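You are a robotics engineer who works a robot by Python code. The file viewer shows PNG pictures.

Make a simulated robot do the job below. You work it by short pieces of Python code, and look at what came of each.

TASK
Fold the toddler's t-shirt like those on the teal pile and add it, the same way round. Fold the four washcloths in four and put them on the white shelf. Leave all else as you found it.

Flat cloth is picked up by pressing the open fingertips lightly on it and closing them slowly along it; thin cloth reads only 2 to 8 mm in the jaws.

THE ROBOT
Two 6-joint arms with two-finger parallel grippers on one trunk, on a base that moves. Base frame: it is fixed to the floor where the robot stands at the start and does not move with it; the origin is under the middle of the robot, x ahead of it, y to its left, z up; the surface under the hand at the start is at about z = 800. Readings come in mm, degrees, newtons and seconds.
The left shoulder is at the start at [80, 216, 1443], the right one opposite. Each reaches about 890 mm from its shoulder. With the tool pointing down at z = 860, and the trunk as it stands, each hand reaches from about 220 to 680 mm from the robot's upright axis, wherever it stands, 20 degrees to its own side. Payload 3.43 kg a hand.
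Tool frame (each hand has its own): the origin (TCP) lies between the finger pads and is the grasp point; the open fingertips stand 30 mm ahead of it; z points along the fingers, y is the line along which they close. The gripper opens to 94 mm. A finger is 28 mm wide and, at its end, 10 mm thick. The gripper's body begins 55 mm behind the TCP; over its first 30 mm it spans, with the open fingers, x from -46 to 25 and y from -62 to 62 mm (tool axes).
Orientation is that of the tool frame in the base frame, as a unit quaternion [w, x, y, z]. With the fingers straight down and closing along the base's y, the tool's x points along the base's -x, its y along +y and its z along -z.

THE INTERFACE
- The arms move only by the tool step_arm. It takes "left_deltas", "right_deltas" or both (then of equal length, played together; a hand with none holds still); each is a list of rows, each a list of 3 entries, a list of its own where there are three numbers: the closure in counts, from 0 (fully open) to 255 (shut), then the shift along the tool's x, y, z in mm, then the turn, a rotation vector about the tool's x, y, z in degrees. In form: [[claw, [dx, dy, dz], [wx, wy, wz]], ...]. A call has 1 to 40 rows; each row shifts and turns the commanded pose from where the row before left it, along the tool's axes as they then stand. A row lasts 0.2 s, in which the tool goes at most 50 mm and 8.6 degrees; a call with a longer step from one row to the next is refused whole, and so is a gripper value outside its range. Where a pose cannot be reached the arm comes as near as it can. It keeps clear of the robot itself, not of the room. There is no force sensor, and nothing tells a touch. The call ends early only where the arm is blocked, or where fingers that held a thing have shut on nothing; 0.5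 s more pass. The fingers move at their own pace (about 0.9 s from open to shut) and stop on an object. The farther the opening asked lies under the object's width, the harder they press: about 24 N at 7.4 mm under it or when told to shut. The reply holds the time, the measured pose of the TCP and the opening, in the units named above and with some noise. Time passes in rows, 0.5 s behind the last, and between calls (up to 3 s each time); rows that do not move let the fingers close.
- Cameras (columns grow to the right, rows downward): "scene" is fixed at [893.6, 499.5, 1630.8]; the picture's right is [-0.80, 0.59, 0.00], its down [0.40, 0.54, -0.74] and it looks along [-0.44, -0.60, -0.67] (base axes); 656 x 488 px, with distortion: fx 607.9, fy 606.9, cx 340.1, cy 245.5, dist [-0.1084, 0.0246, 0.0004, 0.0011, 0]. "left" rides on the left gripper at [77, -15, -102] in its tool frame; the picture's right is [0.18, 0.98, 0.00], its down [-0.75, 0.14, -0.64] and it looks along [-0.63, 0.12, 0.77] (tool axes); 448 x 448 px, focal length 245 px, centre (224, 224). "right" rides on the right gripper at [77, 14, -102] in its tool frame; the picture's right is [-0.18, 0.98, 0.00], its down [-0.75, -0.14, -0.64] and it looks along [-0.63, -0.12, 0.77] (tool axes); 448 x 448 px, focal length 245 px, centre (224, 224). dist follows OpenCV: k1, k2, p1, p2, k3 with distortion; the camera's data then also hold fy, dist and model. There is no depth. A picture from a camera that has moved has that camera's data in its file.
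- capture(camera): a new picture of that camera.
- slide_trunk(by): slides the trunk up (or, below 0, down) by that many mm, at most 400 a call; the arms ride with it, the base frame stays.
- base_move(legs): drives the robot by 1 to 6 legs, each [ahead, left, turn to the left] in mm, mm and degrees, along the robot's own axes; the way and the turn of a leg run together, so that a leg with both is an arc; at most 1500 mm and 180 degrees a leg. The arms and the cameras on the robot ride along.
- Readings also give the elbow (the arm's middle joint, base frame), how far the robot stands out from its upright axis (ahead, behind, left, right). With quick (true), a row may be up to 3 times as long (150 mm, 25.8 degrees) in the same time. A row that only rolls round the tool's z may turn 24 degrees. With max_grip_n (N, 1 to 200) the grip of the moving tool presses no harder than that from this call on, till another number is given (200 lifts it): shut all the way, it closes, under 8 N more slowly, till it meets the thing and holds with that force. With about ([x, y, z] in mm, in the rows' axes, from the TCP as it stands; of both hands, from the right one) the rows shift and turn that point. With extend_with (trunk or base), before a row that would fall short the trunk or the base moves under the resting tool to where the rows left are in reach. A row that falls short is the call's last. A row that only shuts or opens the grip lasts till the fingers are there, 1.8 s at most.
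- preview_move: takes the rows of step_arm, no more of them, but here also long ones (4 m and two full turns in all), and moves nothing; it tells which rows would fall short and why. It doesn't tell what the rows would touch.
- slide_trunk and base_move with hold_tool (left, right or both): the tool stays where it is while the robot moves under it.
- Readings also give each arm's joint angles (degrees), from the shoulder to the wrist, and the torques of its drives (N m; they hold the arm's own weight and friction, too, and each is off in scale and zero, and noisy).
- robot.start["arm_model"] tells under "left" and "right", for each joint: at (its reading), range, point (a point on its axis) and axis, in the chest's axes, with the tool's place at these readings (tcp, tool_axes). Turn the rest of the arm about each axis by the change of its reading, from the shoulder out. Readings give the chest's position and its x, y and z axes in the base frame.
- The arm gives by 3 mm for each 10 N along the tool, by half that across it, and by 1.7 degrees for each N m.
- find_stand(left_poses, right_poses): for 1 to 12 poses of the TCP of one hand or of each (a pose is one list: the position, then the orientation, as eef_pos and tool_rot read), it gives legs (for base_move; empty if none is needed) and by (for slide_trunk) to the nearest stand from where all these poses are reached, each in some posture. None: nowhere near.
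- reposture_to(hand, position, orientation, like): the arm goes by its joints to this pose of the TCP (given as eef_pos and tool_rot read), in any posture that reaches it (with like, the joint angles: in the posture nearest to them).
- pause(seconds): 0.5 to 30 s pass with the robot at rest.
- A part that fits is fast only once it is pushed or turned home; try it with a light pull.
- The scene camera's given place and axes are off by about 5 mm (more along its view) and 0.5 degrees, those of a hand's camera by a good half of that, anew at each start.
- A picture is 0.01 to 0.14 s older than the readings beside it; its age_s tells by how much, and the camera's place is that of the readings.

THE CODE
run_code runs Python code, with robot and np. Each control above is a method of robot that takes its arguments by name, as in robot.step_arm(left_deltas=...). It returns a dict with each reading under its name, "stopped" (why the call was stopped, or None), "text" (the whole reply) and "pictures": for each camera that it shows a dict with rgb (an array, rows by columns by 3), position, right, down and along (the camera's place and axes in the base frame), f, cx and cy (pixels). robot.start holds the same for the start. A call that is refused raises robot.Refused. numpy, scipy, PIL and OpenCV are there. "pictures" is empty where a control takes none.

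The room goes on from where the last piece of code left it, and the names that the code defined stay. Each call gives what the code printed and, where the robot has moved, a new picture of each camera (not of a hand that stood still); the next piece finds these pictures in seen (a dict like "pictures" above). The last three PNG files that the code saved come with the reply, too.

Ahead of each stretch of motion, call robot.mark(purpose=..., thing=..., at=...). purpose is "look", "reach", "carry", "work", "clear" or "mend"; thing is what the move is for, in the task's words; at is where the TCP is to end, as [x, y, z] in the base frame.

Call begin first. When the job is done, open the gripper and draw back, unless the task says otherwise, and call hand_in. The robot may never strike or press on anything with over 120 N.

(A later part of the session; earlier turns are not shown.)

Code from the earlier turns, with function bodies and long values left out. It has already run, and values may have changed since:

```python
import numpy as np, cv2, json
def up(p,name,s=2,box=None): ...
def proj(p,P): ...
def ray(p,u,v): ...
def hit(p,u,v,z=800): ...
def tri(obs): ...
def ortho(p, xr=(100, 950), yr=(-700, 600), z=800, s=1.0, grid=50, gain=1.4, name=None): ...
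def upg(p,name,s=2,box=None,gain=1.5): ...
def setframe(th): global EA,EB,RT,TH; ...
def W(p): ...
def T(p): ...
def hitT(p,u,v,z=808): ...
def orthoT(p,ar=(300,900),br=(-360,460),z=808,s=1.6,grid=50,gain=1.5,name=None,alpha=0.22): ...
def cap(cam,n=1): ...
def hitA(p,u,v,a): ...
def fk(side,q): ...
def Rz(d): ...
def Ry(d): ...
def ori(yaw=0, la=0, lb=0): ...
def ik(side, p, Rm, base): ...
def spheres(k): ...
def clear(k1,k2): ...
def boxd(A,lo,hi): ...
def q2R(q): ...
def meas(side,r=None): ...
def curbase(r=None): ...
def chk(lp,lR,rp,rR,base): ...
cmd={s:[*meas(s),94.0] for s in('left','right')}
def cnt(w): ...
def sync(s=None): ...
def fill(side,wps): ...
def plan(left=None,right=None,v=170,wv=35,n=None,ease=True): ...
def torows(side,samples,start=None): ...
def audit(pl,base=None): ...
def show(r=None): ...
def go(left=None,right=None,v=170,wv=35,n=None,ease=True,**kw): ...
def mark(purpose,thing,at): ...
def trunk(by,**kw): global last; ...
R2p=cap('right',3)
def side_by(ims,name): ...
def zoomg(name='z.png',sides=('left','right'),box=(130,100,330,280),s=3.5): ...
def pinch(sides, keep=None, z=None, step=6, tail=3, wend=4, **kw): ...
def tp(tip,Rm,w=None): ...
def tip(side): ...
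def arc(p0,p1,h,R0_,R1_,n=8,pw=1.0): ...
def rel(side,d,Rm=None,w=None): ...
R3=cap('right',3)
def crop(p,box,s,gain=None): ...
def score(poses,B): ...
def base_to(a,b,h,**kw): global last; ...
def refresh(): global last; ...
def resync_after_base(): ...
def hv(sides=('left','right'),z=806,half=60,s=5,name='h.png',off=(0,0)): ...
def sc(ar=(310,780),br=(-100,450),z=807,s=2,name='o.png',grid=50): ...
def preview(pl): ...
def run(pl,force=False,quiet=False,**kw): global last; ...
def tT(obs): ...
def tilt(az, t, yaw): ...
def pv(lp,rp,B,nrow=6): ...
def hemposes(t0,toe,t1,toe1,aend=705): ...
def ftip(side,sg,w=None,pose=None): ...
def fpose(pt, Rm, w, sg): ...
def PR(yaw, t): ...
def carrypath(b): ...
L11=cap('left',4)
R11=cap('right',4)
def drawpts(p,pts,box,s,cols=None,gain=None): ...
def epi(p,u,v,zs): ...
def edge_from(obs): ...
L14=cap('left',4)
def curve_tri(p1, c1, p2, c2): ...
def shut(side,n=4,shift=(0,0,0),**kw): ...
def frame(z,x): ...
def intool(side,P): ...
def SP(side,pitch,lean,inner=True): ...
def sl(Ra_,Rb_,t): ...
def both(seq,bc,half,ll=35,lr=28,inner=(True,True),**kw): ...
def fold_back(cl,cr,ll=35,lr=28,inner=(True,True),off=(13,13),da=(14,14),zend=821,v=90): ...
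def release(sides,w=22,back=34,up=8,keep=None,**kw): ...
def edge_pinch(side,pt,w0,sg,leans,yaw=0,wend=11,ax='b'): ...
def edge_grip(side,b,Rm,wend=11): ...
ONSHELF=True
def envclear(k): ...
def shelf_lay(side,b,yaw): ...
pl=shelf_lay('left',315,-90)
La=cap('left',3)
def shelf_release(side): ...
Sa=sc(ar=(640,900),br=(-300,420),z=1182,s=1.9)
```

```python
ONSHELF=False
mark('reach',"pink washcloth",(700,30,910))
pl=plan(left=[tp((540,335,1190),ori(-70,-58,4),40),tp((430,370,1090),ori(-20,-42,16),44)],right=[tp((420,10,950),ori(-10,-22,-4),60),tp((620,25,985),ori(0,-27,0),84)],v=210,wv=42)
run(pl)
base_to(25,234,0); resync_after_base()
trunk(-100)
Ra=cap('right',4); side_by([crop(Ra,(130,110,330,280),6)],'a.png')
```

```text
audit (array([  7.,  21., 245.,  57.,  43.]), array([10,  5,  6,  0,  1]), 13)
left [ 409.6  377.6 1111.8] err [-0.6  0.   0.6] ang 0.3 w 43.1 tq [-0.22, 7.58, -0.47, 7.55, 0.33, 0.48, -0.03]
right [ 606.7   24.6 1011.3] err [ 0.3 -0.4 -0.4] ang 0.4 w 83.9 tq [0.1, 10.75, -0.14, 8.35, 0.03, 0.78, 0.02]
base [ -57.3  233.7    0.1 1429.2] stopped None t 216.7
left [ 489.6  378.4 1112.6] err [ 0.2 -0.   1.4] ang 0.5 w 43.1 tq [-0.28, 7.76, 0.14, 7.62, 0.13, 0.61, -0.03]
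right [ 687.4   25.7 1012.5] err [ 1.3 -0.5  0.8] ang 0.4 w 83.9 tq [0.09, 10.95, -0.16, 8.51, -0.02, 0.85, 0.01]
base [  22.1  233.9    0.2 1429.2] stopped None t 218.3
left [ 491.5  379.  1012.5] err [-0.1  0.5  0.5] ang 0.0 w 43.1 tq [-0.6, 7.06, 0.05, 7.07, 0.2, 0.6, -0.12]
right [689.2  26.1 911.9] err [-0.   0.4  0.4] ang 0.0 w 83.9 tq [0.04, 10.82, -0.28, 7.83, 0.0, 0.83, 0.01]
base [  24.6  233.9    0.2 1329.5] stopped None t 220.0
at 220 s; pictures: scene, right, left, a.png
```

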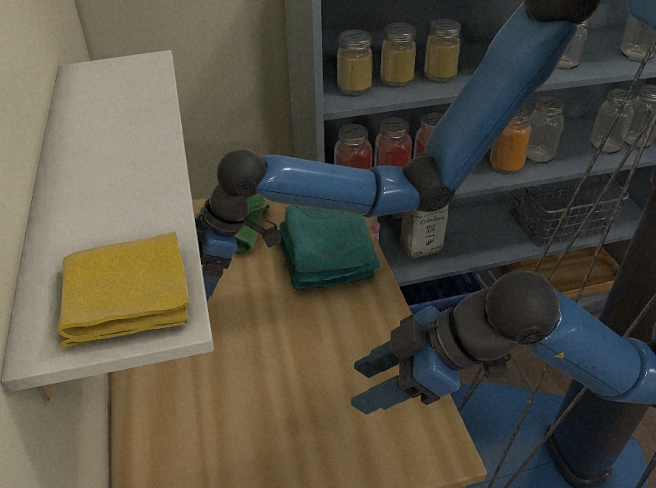

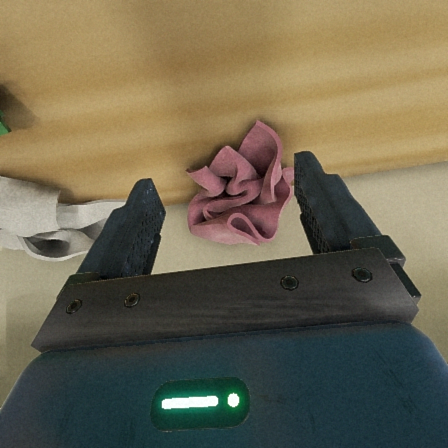

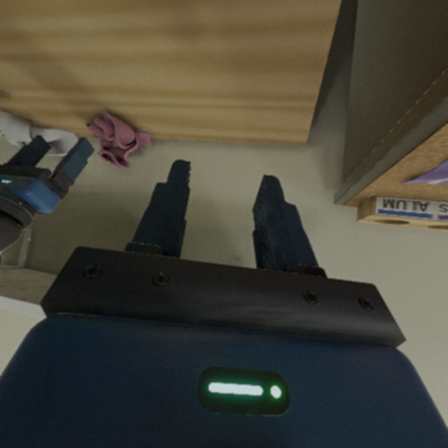

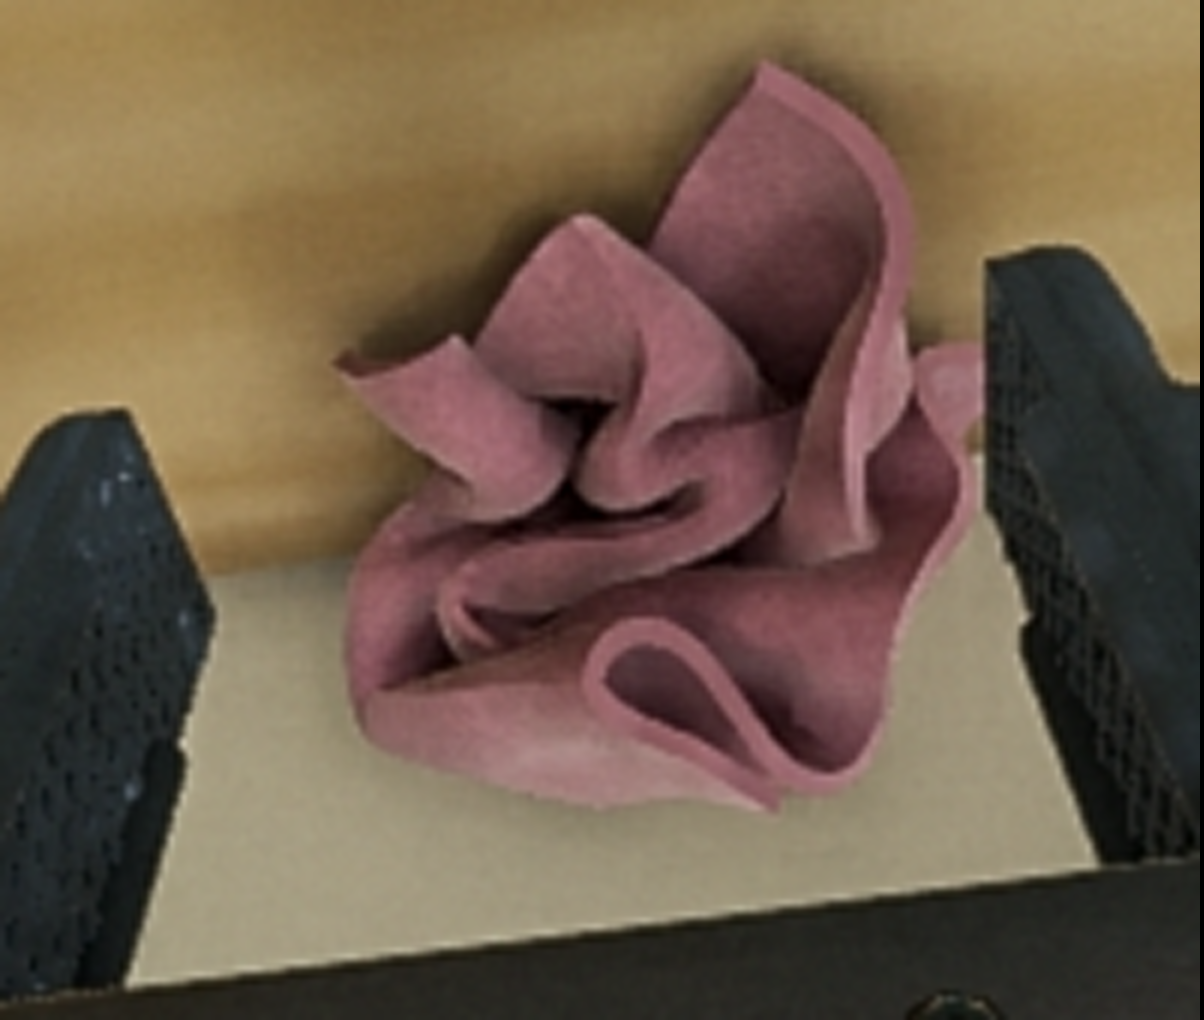

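```python
La=cap('left',4); Rp1=Ra
side_by([crop(La,(75,95,165,180),7),crop(R11,(185,200,270,275),7),crop(L14,(170,230,230,270),7)],'a.png')
side_by([crop(R3,(30,245,125,305),7),crop(R2p,(305,235,350,262),7),crop(L12 if 'L12' in globals() else L11,(0,115,50,185),6)],'b.png')
```

```text
at 220 s; pictures: a.png, b.png
```

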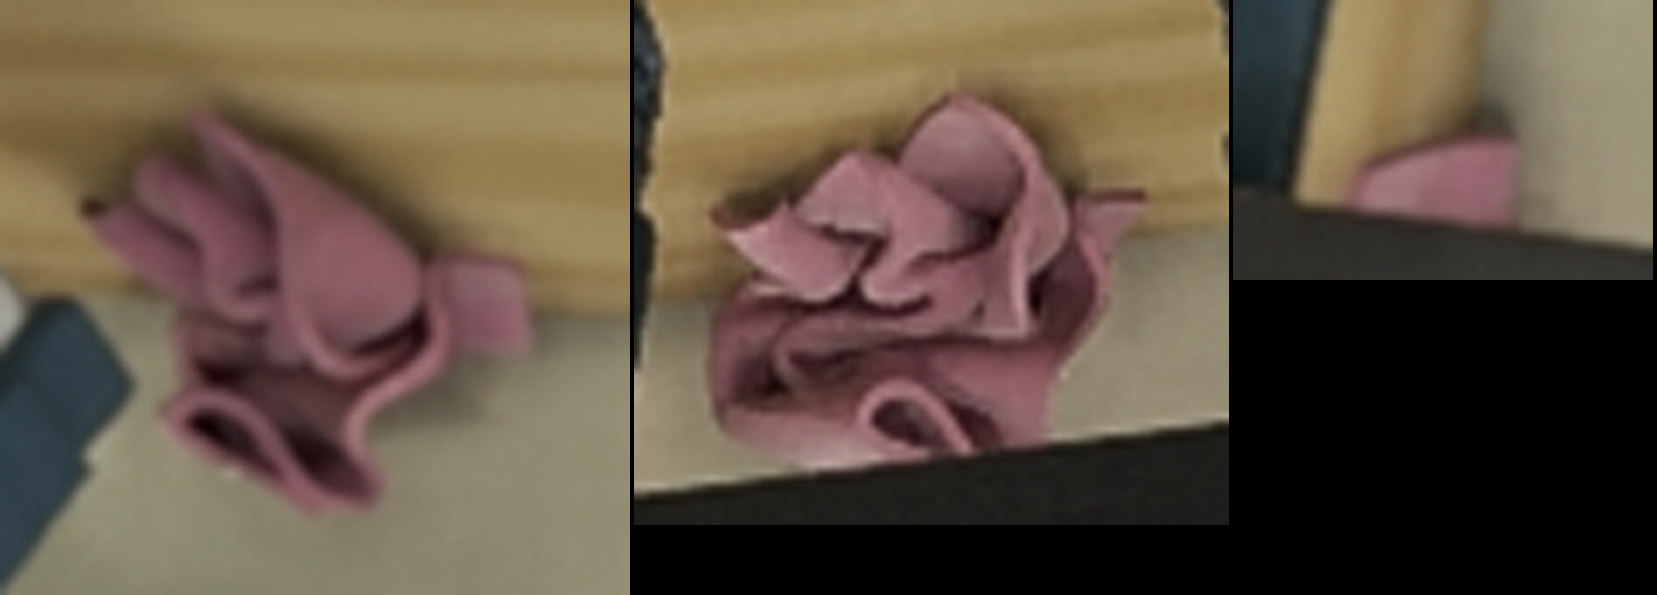

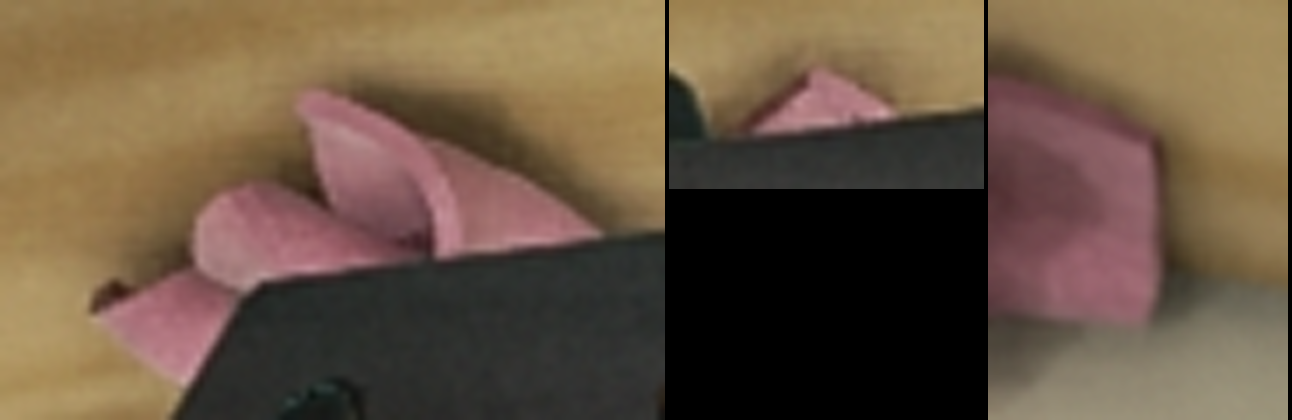

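```python
print('corner',tT([(Rp1,257.5,120.8),(La,75+200/7,95+110/7),(R3,30+305/7,245+92/7),(R11,185+(960-634)/7,200+95/7)]))
c1=[(130+x/6,110+y/6) for x,y in[(790,88),(850,130),(885,185),(898,250),(885,320),(858,400),(852,500)]]
c2=[(75+x/7,95+y/7) for x,y in[(200,112),(235,148),(265,190),(277,250),(285,305),(310,350),(345,370)]]
for x in curve_tri(Rp1,c1,La,c2): print(x)
print('right hem',hitT(Rp1,130+700/6,110+140/6,803).round(),hitT(Rp1,130+652/6,110+240/6,803).round())
print('top corner',tT([(Rp1,130+775/6,110+808/6),(La,75+312/7,95+512/7)]),'loop',tT([(Rp1,130+600/6,110+650/6),(La,75+170/7,95+408/7)]))
```

```text
corner (array([739.2,  57.7, 805.5]), [[0.9, 0.9], [-1.1, -0.6], [1.5, -0.0], [-0.4, 0.0]])
(array([741.3,  60.2, 807.3]), np.float64(0.1))
(array([745.1,  67.9, 813.7]), np.float64(0.1))
(array([750.9,  72.1, 819.7]), np.float64(0.1))
(array([757.1,  72.9, 827. ]), np.float64(0.0))
(array([765.3,  70.3, 833.1]), np.float64(0.0))
(array([776.1,  65.3, 839.3]), np.float64(0.1))
(array([792.1,  63.2, 848. ]), np.float64(0.1))
right hem [753.  47. 803.] [774.  37. 803.]
top corner (array([832.4,  43.6, 886.3]), [[0.0, 0.1], [-0.0, -0.0]]) loop (array([793.4,  18.9, 868.5]), [[0.2, 0.7], [-0.1, -0.4]])
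at 220 s; pictures: none, as the robot has not moved
```

```python
RK=ori(0,-46,16)
mark('reach',"pink washcloth",(742,72,838))
pl=plan(right=[tp((725,62,862),ori(0,-40,10),36),tp((746,72,834),RK,26),tp((762,67,817),RK,26)],v=90)
run(pl)
print([intool('right',q) for q in [(739.2,57.7,805.5),(745,68,813.7),(751,72,819.7),(757,73,827),(765,70,833)]])
Ra=cap('right',3);La=cap('left',3); side_by([crop(Ra,(130,90,330,280),4.5),crop(La,(60,80,170,190),7)],'a.png')
```

```text
audit (array([  7.,  33., 201., 104.,  49.]), array([0, 0, 5, 0, 7]), 8)
left [ 491.7  378.1 1011.7] err [ 0.2 -0.3 -0.3] ang 0.0 w 43.1 tq [-0.06, 6.95, 0.09, 7.57, 0.4, 0.56, 0.01]
right [740.8  74.4 836.6] err [ 0.1  0.  -0.2] ang 0.3 w 26.5 tq [0.56, 11.4, -0.29, 9.01, -0.31, 0.77, -0.01]
base [  25.1  233.8    0.2 1329.5] stopped None t 222.0
[array([25. , -8.5, -6.3]), array([ 14.1,  -0. , -10.1]), array([  5.2,   3. , -10.8]), array([ -4.2,   2.8, -11.6]), array([-13.8,  -0.7,  -9.2])]
at 222 s; pictures: scene, right, a.png
```

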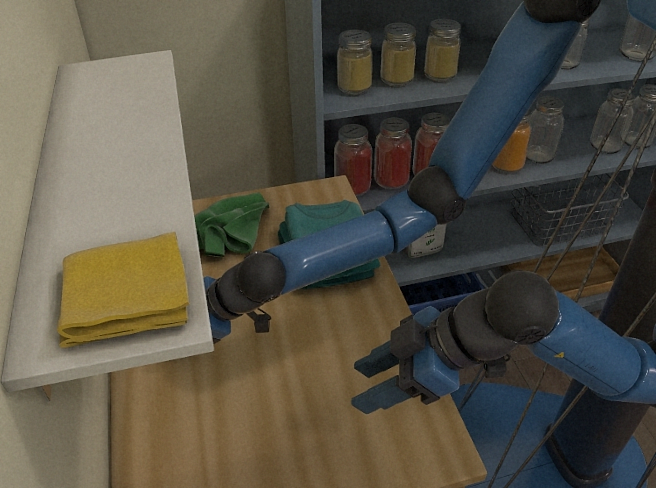

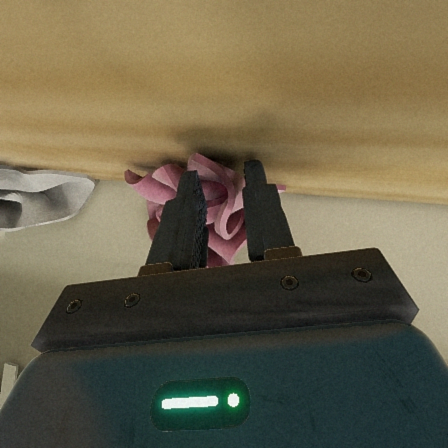

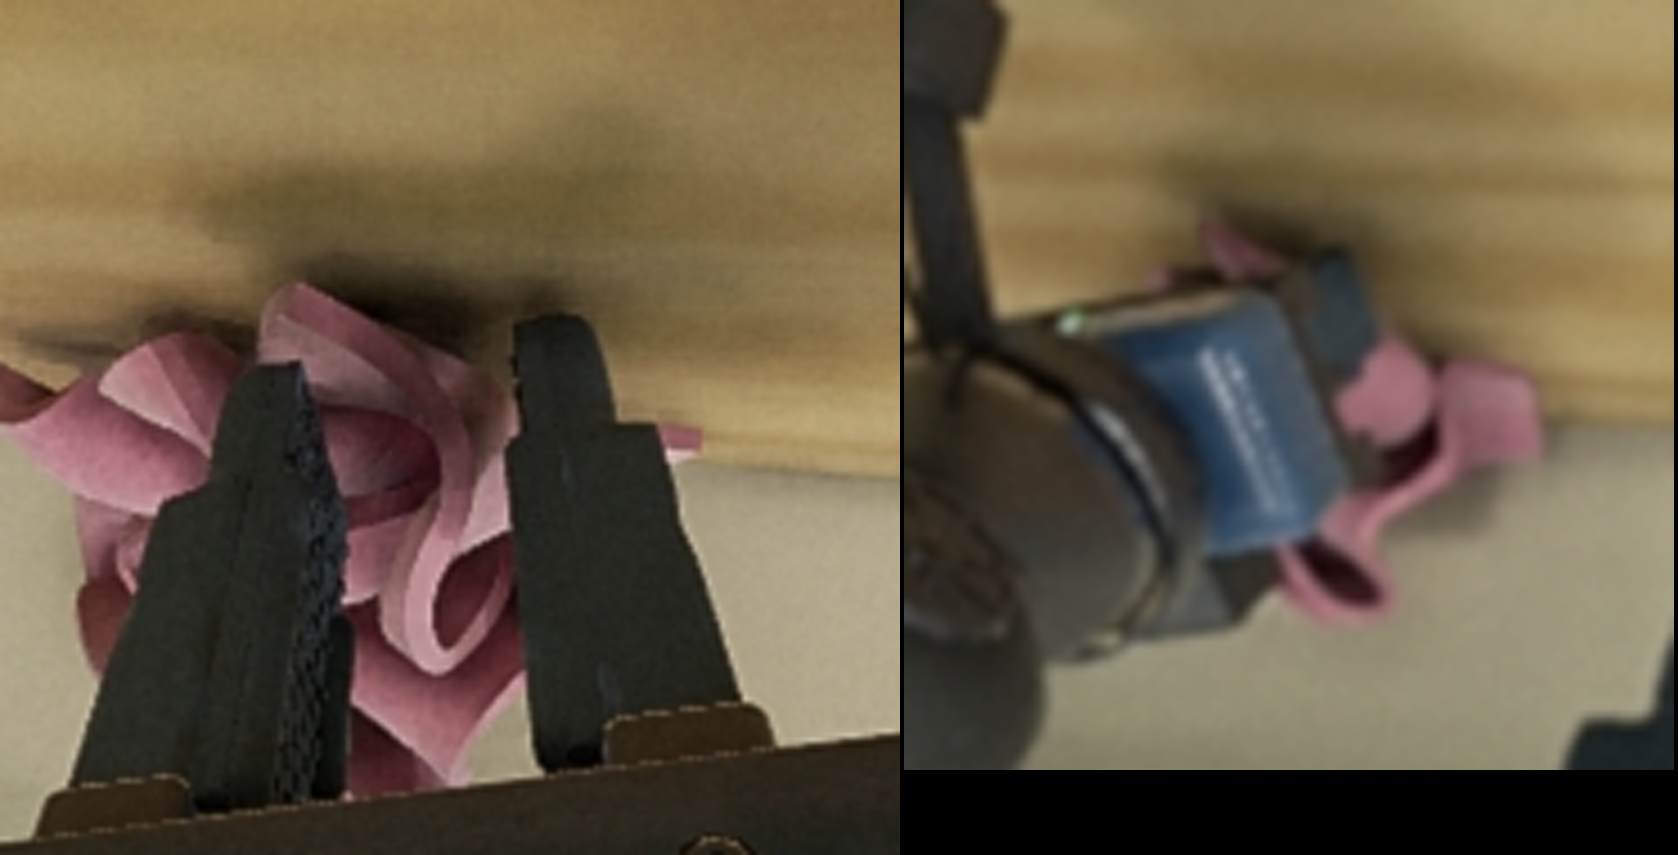

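```python
show()
pr=cap('right'); pl_=cap('left'); ps=cap('scene')
from PIL import Image
Image.fromarray(ps['rgb']).resize((1312,976),Image.LANCZOS).save('s.png')
Image.fromarray(pr['rgb']).resize((896,896),Image.LANCZOS).save('r.png')
Image.fromarray(pl_['rgb']).resize((896,896),Image.LANCZOS).save('l.png')
```

```text
left [ 491.7  378.1 1011.7] err [ 0.2 -0.3 -0.3] ang 0.0 w 43.1 tq [-0.06, 6.95, 0.09, 7.57, 0.4, 0.56, 0.01]
right [740.8  74.4 836.6] err [ 0.1  0.  -0.2] ang 0.3 w 26.5 tq [0.56, 11.4, -0.29, 9.01, -0.31, 0.77, -0.01]
base [  25.1  233.8    0.2 1329.5] stopped None t 222.0
at 222 s; pictures: s.png, r.png, l.png
```

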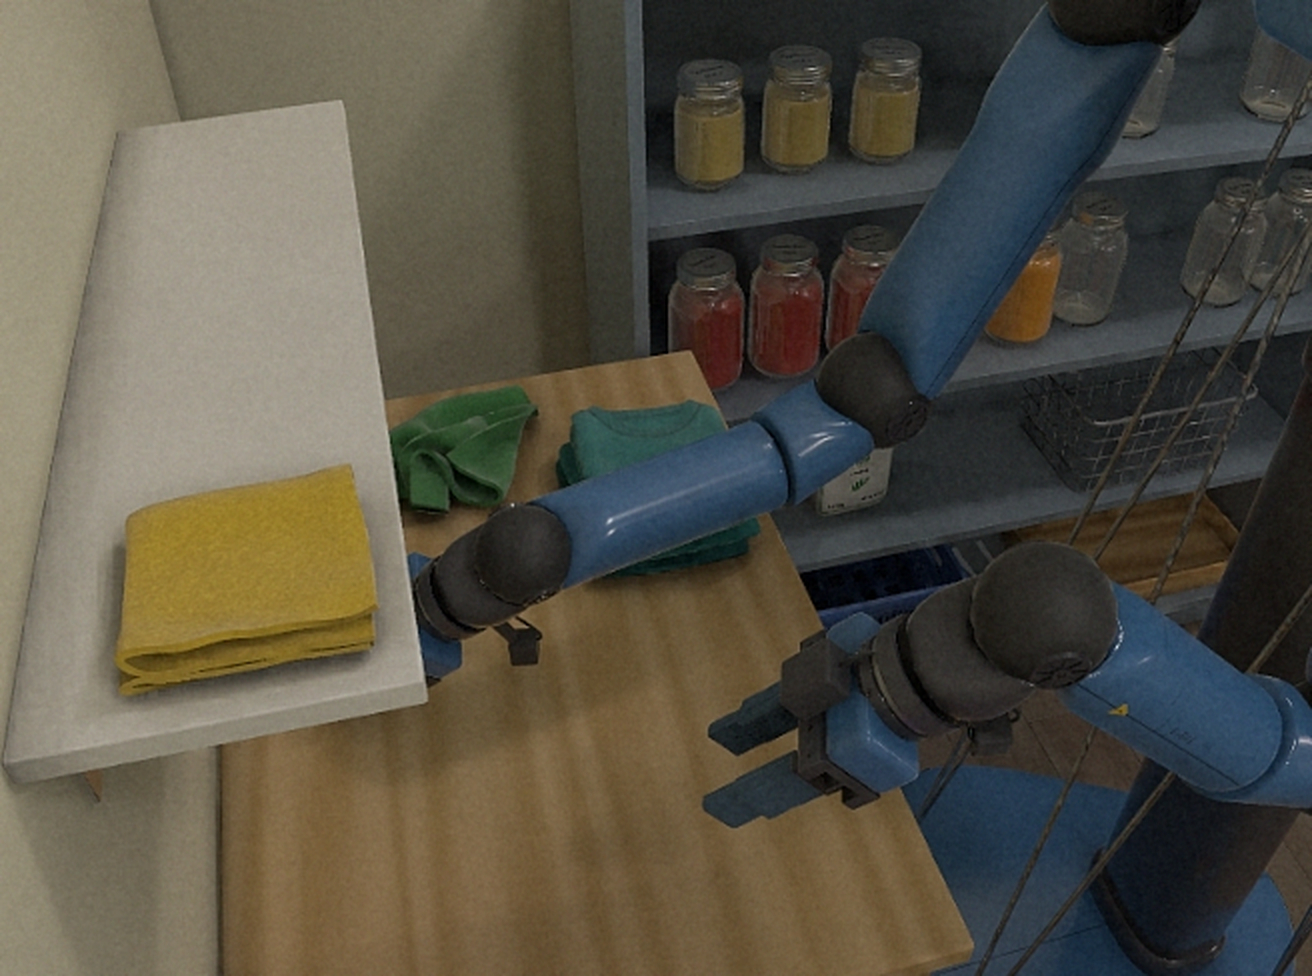

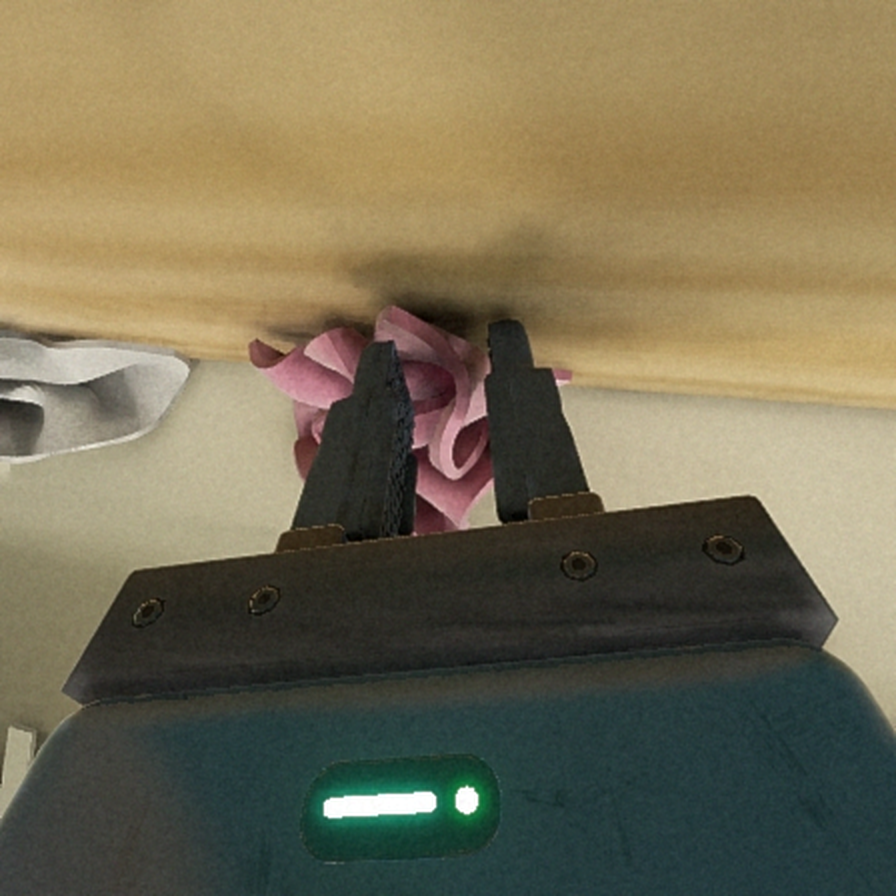

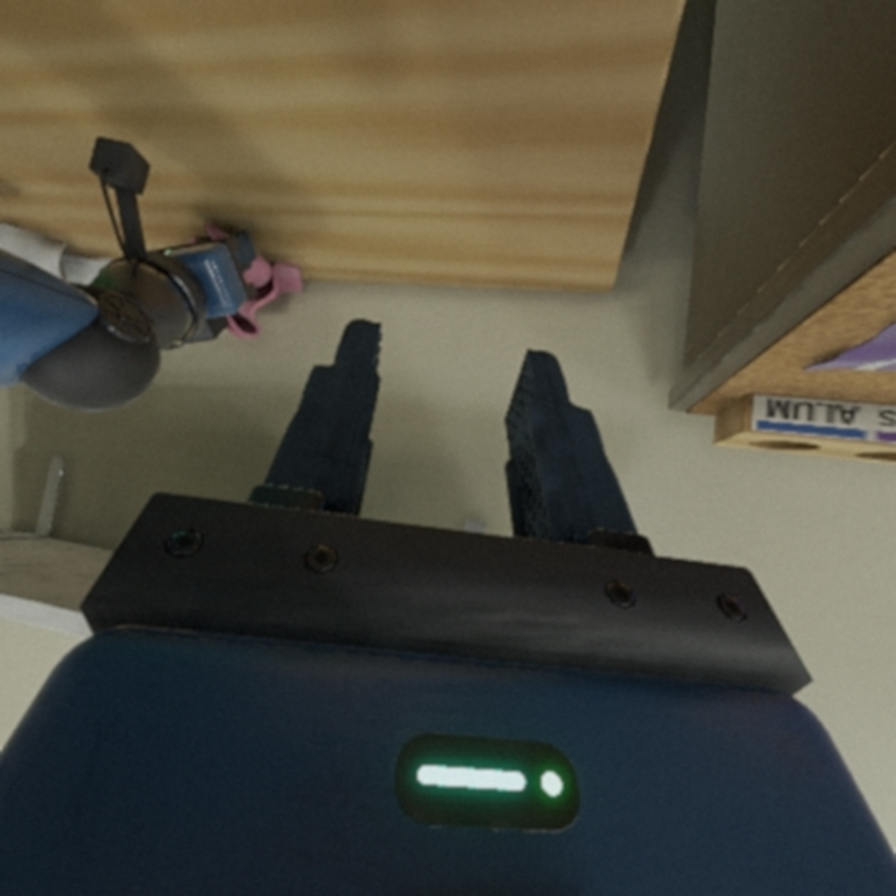

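```python
import dis
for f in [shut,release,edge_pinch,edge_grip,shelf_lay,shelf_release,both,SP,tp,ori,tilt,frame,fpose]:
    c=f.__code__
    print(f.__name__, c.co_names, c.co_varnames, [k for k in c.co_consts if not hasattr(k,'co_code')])
pr=cap('right',4)
crop(pr,(150,130,310,290),6).save('r.png')
```

```text
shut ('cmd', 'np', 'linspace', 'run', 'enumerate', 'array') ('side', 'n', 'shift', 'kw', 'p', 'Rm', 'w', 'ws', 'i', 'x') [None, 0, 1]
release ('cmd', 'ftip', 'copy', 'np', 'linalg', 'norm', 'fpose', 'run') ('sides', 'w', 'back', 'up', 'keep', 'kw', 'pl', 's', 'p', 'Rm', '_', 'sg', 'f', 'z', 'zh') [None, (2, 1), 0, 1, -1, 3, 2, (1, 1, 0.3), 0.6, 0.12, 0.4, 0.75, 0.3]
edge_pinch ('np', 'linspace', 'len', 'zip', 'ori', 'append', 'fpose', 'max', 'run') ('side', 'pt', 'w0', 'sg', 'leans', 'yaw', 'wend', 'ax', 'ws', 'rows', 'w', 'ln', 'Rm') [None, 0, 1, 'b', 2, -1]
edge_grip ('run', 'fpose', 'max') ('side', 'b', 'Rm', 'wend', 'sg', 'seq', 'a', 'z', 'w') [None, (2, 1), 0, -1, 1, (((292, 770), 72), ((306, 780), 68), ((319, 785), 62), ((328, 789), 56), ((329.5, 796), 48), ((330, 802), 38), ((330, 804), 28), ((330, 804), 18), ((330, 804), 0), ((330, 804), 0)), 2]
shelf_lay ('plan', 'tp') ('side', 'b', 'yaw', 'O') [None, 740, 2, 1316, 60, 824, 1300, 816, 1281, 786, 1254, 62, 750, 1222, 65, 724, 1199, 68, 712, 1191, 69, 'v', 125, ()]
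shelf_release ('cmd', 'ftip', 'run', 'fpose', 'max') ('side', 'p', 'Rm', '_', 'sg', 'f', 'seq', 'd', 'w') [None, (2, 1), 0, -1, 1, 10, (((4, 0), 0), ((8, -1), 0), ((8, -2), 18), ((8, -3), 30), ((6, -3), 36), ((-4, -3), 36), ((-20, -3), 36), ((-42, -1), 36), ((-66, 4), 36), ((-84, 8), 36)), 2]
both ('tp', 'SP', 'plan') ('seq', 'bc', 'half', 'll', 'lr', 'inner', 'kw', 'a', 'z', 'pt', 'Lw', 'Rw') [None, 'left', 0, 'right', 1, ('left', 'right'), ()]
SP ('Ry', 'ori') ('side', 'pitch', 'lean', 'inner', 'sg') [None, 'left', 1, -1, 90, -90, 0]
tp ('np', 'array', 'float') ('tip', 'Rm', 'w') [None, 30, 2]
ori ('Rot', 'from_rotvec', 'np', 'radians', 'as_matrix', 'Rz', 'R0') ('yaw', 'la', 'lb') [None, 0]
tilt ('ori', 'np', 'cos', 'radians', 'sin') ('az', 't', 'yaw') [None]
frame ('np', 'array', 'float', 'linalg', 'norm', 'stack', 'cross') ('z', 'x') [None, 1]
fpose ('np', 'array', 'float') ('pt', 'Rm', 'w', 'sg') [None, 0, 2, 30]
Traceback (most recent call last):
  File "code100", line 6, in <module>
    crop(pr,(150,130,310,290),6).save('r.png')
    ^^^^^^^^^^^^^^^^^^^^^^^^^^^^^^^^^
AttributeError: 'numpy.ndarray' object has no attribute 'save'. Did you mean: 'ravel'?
at 222 s; pictures: none, as the robot has not moved
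```

```python
side_by([crop(pr,(150,130,310,290),6)],'r.png')
dis.dis(shut)
```

```text
2           RESUME                   0

   3           LOAD_GLOBAL              0 (cmd)
               LOAD_FAST                0 (side)
               BINARY_SUBSCR
               UNPACK_SEQUENCE          3
               STORE_FAST_STORE_FAST   69 (p, Rm)
               STORE_FAST               6 (w)
               LOAD_GLOBAL              2 (np)
               LOAD_ATTR                5 (linspace + NULL|self)
               LOAD_FAST                6 (w)
               LOAD_CONST               1 (0)
               LOAD_FAST                1 (n)
               LOAD_CONST               2 (1)
               BINARY_OP                0 (+)
               CALL                     3
               LOAD_CONST               2 (1)
               LOAD_CONST               0 (None)
               BINARY_SLICE
               STORE_FAST               7 (ws)

   4           LOAD_GLOBAL              7 (run + NULL)
               LOAD_FAST                0 (side)
               LOAD_GLOBAL              9 (enumerate + NULL)
               LOAD_FAST                7 (ws)
               CALL                     1
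               GET_ITER
               LOAD_FAST_AND_CLEAR      8 (i)
               LOAD_FAST_AND_CLEAR      9 (x)
               SWAP                     3
       L1:     BUILD_LIST               0
               SWAP                     2
               GET_ITER
       L2:     FOR_ITER                40 (to L3)
               UNPACK_SEQUENCE          2
               STORE_FAST_STORE_FAST  137 (i, x)
               LOAD_FAST                4 (p)
               LOAD_GLOBAL              2 (np)
               LOAD_ATTR               11 (array + NULL|self)
               LOAD_FAST                2 (shift)
               CALL                     1
               LOAD_FAST                8 (i)
               LOAD_CONST               2 (1)
               BINARY_OP                0 (+)
               BINARY_OP                5 (*)
               LOAD_FAST                1 (n)
               BINARY_OP               11 (/)
               BINARY_OP                0 (+)
               LOAD_FAST_LOAD_FAST     89 (Rm, x)
               BUILD_TUPLE              3
               LIST_APPEND              2
               JUMP_BACKWARD           42 (to L2)
       L3:     END_FOR
               POP_TOP
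       L4:     SWAP                     3
               STORE_FAST               9 (x)
               STORE_FAST               8 (i)
               LOAD_FAST                4 (p)
               LOAD_GLOBAL              2 (np)
               LOAD_ATTR               11 (array + NULL|self)
               LOAD_FAST                2 (shift)
               CALL                     1
               BINARY_OP                0 (+)
               LOAD_FAST                5 (Rm)
               LOAD_CONST               1 (0)
               BUILD_TUPLE              3
               BUILD_LIST               1
               BINARY_OP                0 (+)
               BUILD_MAP                1
               BUILD_TUPLE              1
               BUILD_MAP                0
               LOAD_FAST                3 (kw)
               DICT_MERGE               1
               CALL_FUNCTION_EX         1
               RETURN_VALUE

  --   L5:     SWAP                     2
               POP_TOP

   4           SWAP                     3
               STORE_FAST               9 (x)
               STORE_FAST               8 (i)
               RERAISE                  0
ExceptionTable:
  L1 to L4 -> L5 [6]
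at 222 s; pictures: r.png
```

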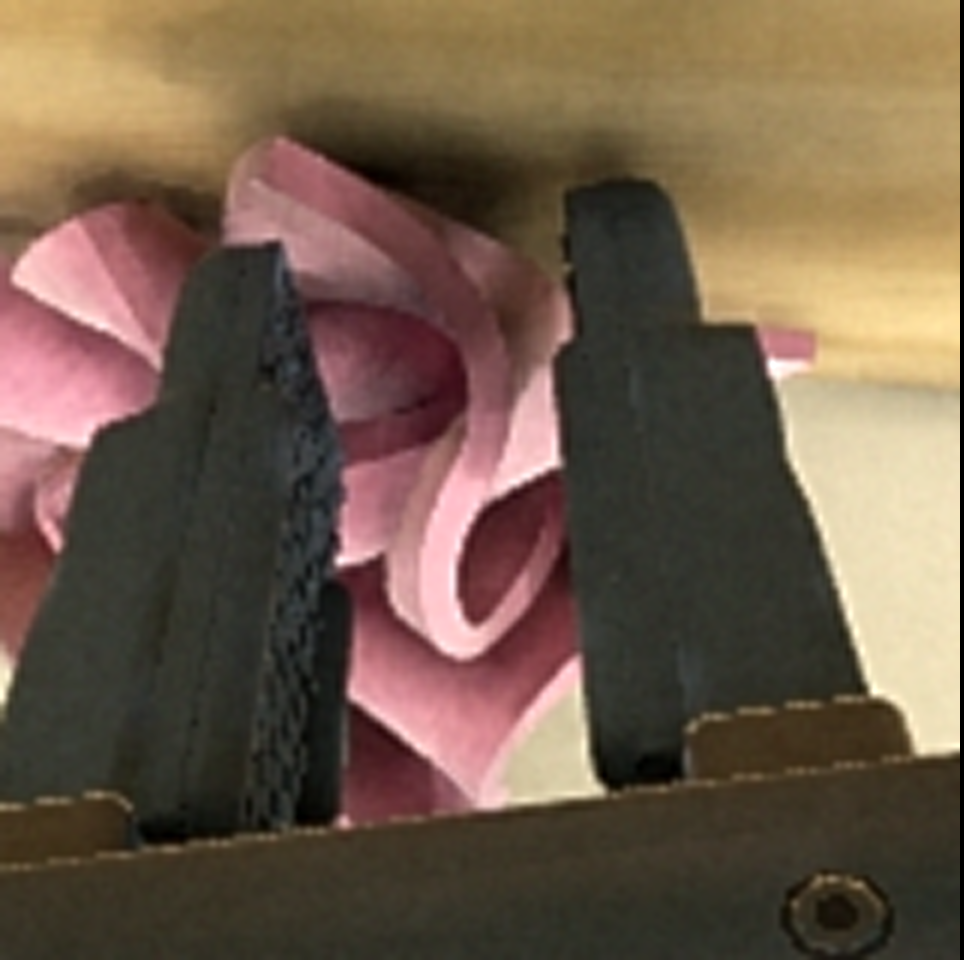

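```python
Rm=cmd['right'][1]
sh=3*Rm[:,2]+2*Rm[:,1]
print(sh, tip('right'))
mark('reach','pink washcloth',cmd['right'][0]+sh)
shut('right',shift=sh)
pr=cap('right',2)
side_by([crop(pr,(150,130,310,290),5)],'r.png')
```

```text
[ 2.33982338  1.18614839 -2.47351542] [762.  67. 817.]
audit (array([  7.,  32., 210., 104.,  46.]), array([0, 3, 3, 0, 3]), 5)
left [ 491.6  378.2 1011.6] err [-0.  -0.2 -0.4] ang 0.0 w 43.1 tq [0.12, 7.87, -0.17, 7.07, 0.25, 0.6, -0.05]
right [743.   75.  834.4] err [-0.1 -0.6  0.1] ang 0.3 w 2.7 tq [0.24, 11.21, -0.11, 8.55, -0.32, 0.79, -0.01]
base [  25.   233.9    0.2 1329.5] stopped None t 223.7
at 224 s; pictures: scene, right, r.png
```

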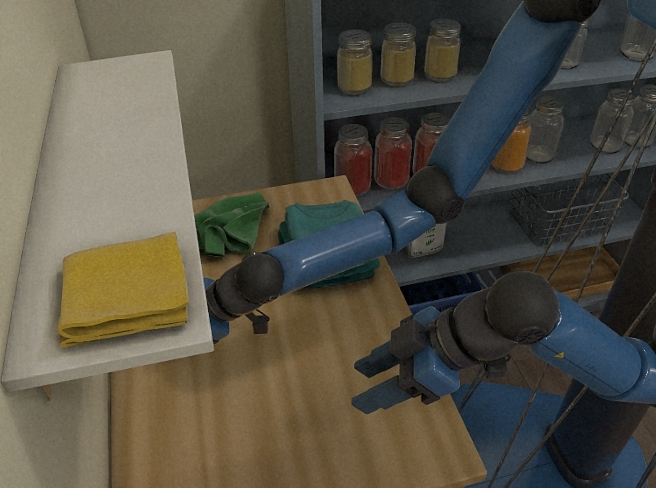

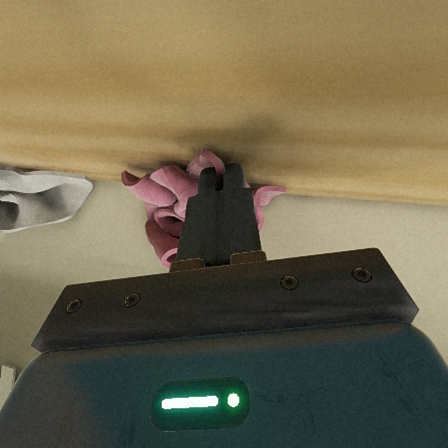

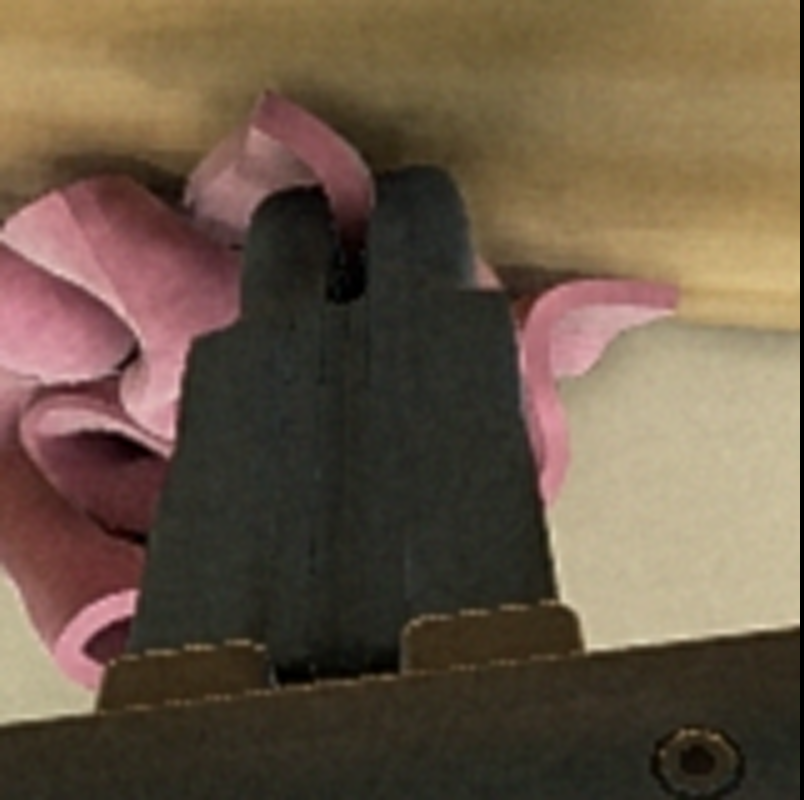

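```python
print(curbase())
B=np.array(curbase(),float)
RL=frame((0.35,-1,-0.15),(0,0,1))
for pit,lean in [(-25,10),(-35,10),(-15,10)]:
    RH=SP('right',pit,lean,inner=False)
    print(pit,lean,np.round(RH,2).T)
    print(chk(tp((490,340,1010),RL)[0],RL,tp((500,190,1020),RH)[0],RH,B))
    B2=B.copy(); B2[3]+=150
    print(chk(tp((490,340,1010),RL)[0],RL,tp((500,190,1170),RH)[0],RH,B2))
dis.dis(chk)
```

```text
(np.float64(24.96287671140936), np.float64(233.93696754957514), np.float64(0.1518678734011323), np.float64(1329.5))
-25 10 [[ 0.07 -0.98 -0.16]
 [-0.91  0.   -0.42]
 [ 0.42  0.17 -0.89]]
(array([ 22.,  -5., 132.,  52., 150.]), array([ 19.,  -3.,   0., 114.,  83., -93., 110.]), array([ -24.,   13.,    0.,  133.,   -1., -120.,  -69.]))
(array([ 26.,  -5., 203.,  52., 161.]), array([ 19.,  -3.,   0.,  87.,  82., -89.,  84.]), array([ -24.,   13.,    0.,  133.,   -1., -120.,  -69.]))
-35 10 [[ 0.1  -0.98 -0.14]
 [-0.82  0.   -0.57]
 [ 0.56  0.17 -0.81]]
(array([ 22.,   7., 132.,  52., 170.]), array([ 19.,  -3.,   0., 114.,  83., -93., 110.]), array([ -26.,    6.,    0.,  138.,   -6., -108.,  -70.]))
(array([ 26.,   7., 202.,  52., 163.]), array([ 19.,  -3.,   0.,  87.,  82., -89.,  84.]), array([ -26.,    6.,    0.,  138.,   -6., -108.,  -70.]))
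-15 10 [[ 0.04 -0.98 -0.17]
 [-0.97  0.   -0.26]
 [ 0.25  0.17 -0.95]]
(array([ 22., -14., 133.,  52., 134.]), array([ 19.,  -3.,   0., 114.,  83., -93., 110.]), array([ -21.,   19.,    0.,  127.,    5., -129.,  -66.]))
(array([ 26., -14., 204.,  52., 159.]), array([ 19.,  -3.,   0.,  87.,  82., -89.,  84.]), array([ -21.,   19.,    0.,  127.,    5., -129.,  -66.]))
 52           RESUME                   0

 53           LOAD_GLOBAL              1 (ik + NULL)
              LOAD_CONST               1 ('left')
              LOAD_FAST_LOAD_FAST      1 (lp, lR)
              LOAD_FAST                4 (base)
              CALL                     4
              STORE_FAST               5 (a)
              LOAD_GLOBAL              1 (ik + NULL)
              LOAD_CONST               2 ('right')
              LOAD_FAST_LOAD_FAST     35 (rp, rR)
              LOAD_FAST                4 (base)
              CALL                     4
              STORE_FAST               6 (b)

 54           LOAD_GLOBAL              2 (np)
              LOAD_ATTR                5 (round + NULL|self)
              LOAD_FAST                5 (a)
              LOAD_CONST               3 ('marg')
              BINARY_SUBSCR
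              LOAD_FAST                6 (b)
              LOAD_CONST               3 ('marg')
              BINARY_SUBSCR
              LOAD_GLOBAL              7 (clear + NULL)
              LOAD_FAST_LOAD_FAST     86 (a, b)
              CALL                     2
              LOAD_GLOBAL              9 (envclear + NULL)
              LOAD_FAST                5 (a)
              CALL                     1
              LOAD_GLOBAL              9 (envclear + NULL)
              LOAD_FAST                6 (b)
              CALL                     1
              BUILD_LIST               5
              CALL                     1
              LOAD_FAST                5 (a)
              LOAD_CONST               4 ('q')
              BINARY_SUBSCR
              LOAD_ATTR                5 (round + NULL|self)
              CALL                     0
              LOAD_FAST                6 (b)
              LOAD_CONST               4 ('q')
              BINARY_SUBSCR
              LOAD_ATTR                5 (round + NULL|self)
              CALL                     0
              BUILD_TUPLE              3
              RETURN_VALUE
at 224 s; pictures: none, as the robot has not moved
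```

```python
RH=SP('right',-38,10,inner=False)
R0r=cmd['right'][1]; R0l=cmd['left'][1]
RL=frame((0.35,-1,-0.15),(0,0,1))
tl0=tip('left')
rw=[tp((722,84,848),sl(R0r,RH,0.15),0),tp((625,138,915),sl(R0r,RH,0.55),0),tp((540,178,988),sl(R0r,RH,0.9),0),tp((500,190,1022),RH,0)]
tl1=np.array((478,345,1010.))
lw=[tp(tl0+(tl1-tl0)*t,sl(R0l,RL,t),40) for t in (0.15,0.55,0.9,1)]
pl=plan(left=lw,right=rw,v=170,wv=38)
print(len(pl['right']),audit(pl))
mark('carry','pink washcloth',tp((500,190,1172),RH)[0])
run(pl)
trunk(150,hold_tool='left')
show()
```

```text
22 (array([  1.,   8., 137.,  51.,  50.]), array([ 9, 21, 21, 21,  0]), 22)
audit (array([  1.,   8., 137.,  51.,  50.]), array([ 9, 21, 21, 21,  0]), 22)
left [ 468.4  372.8 1013.2] err [ 0.2 -0.2 -1. ] ang 0.4 w 40.0 tq [-0.85, 8.97, -0.3, 7.62, 1.81, 0.27, 0.0]
right [ 480.8  184.9 1045.1] err [-1.   0.1 -0.2] ang 0.3 w 2.7 tq [0.54, 6.32, -0.11, 6.1, -0.02, 1.03, 0.01]
base [  24.8  233.9    0.2 1329.5] stopped None t 228.5
left [ 468.5  373.2 1013. ] err [ 0.3  0.2 -1.2] ang 0.2 w 40.0 tq [-0.77, 7.89, -0.44, 7.13, 1.73, -0.17, 0.07]
right [ 481.5  184.7 1194. ] err [ -0.3  -0.1 148.7] ang 0.3 w 2.7 tq [0.26, 6.28, -0.18, 6.63, -0.07, 0.9, -0.06]
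base [  24.9  233.9    0.2 1478.8] stopped None t 231.3
left [ 468.5  373.2 1013. ] err [ 0.3  0.2 -1.2] ang 0.2 w 40.0 tq [-0.77, 7.89, -0.44, 7.13, 1.73, -0.17, 0.07]
right [ 481.5  184.7 1194. ] err [ -0.3  -0.1 148.7] ang 0.3 w 2.7 tq [0.26, 6.28, -0.18, 6.63, -0.07, 0.9, -0.06]
base [  24.9  233.9    0.2 1478.8] stopped None t 231.3
at 231 s; pictures: scene, right, left
```

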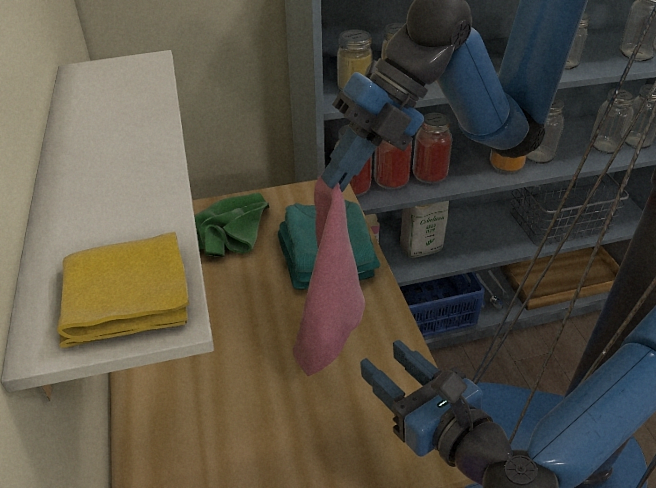

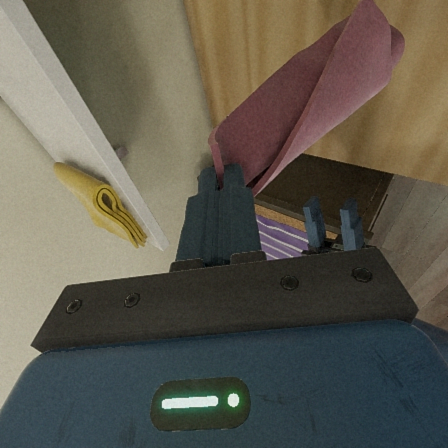

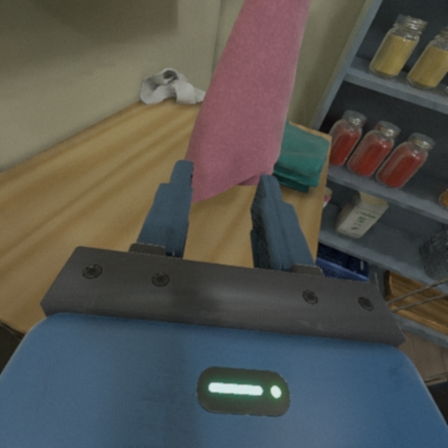

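```python
cmd['right'][0]=cmd['right'][0]+np.array([0,0,149.0])
show()
pr=cap('right',4); pl_=cap('left',4); ps=cap('scene',4)
side_by([crop(pr,(190,0,420,230),4.5,1.6)],'r.png')
side_by([crop(pl_,(150,0,350,230),4.5,1.4)],'l.png')
side_by([crop(ps,(260,150,400,390),4.5,1.6)],'s.png')
```

```text
left [ 468.5  373.2 1013. ] err [ 0.3  0.2 -1.2] ang 0.2 w 40.0 tq [-0.77, 7.89, -0.44, 7.13, 1.73, -0.17, 0.07]
right [ 481.5  184.7 1194. ] err [-0.3 -0.1 -0.3] ang 0.3 w 2.7 tq [0.26, 6.28, -0.18, 6.63, -0.07, 0.9, -0.06]
base [  24.9  233.9    0.2 1478.8] stopped None t 231.3
at 234 s; pictures: r.png, l.png, s.png
```

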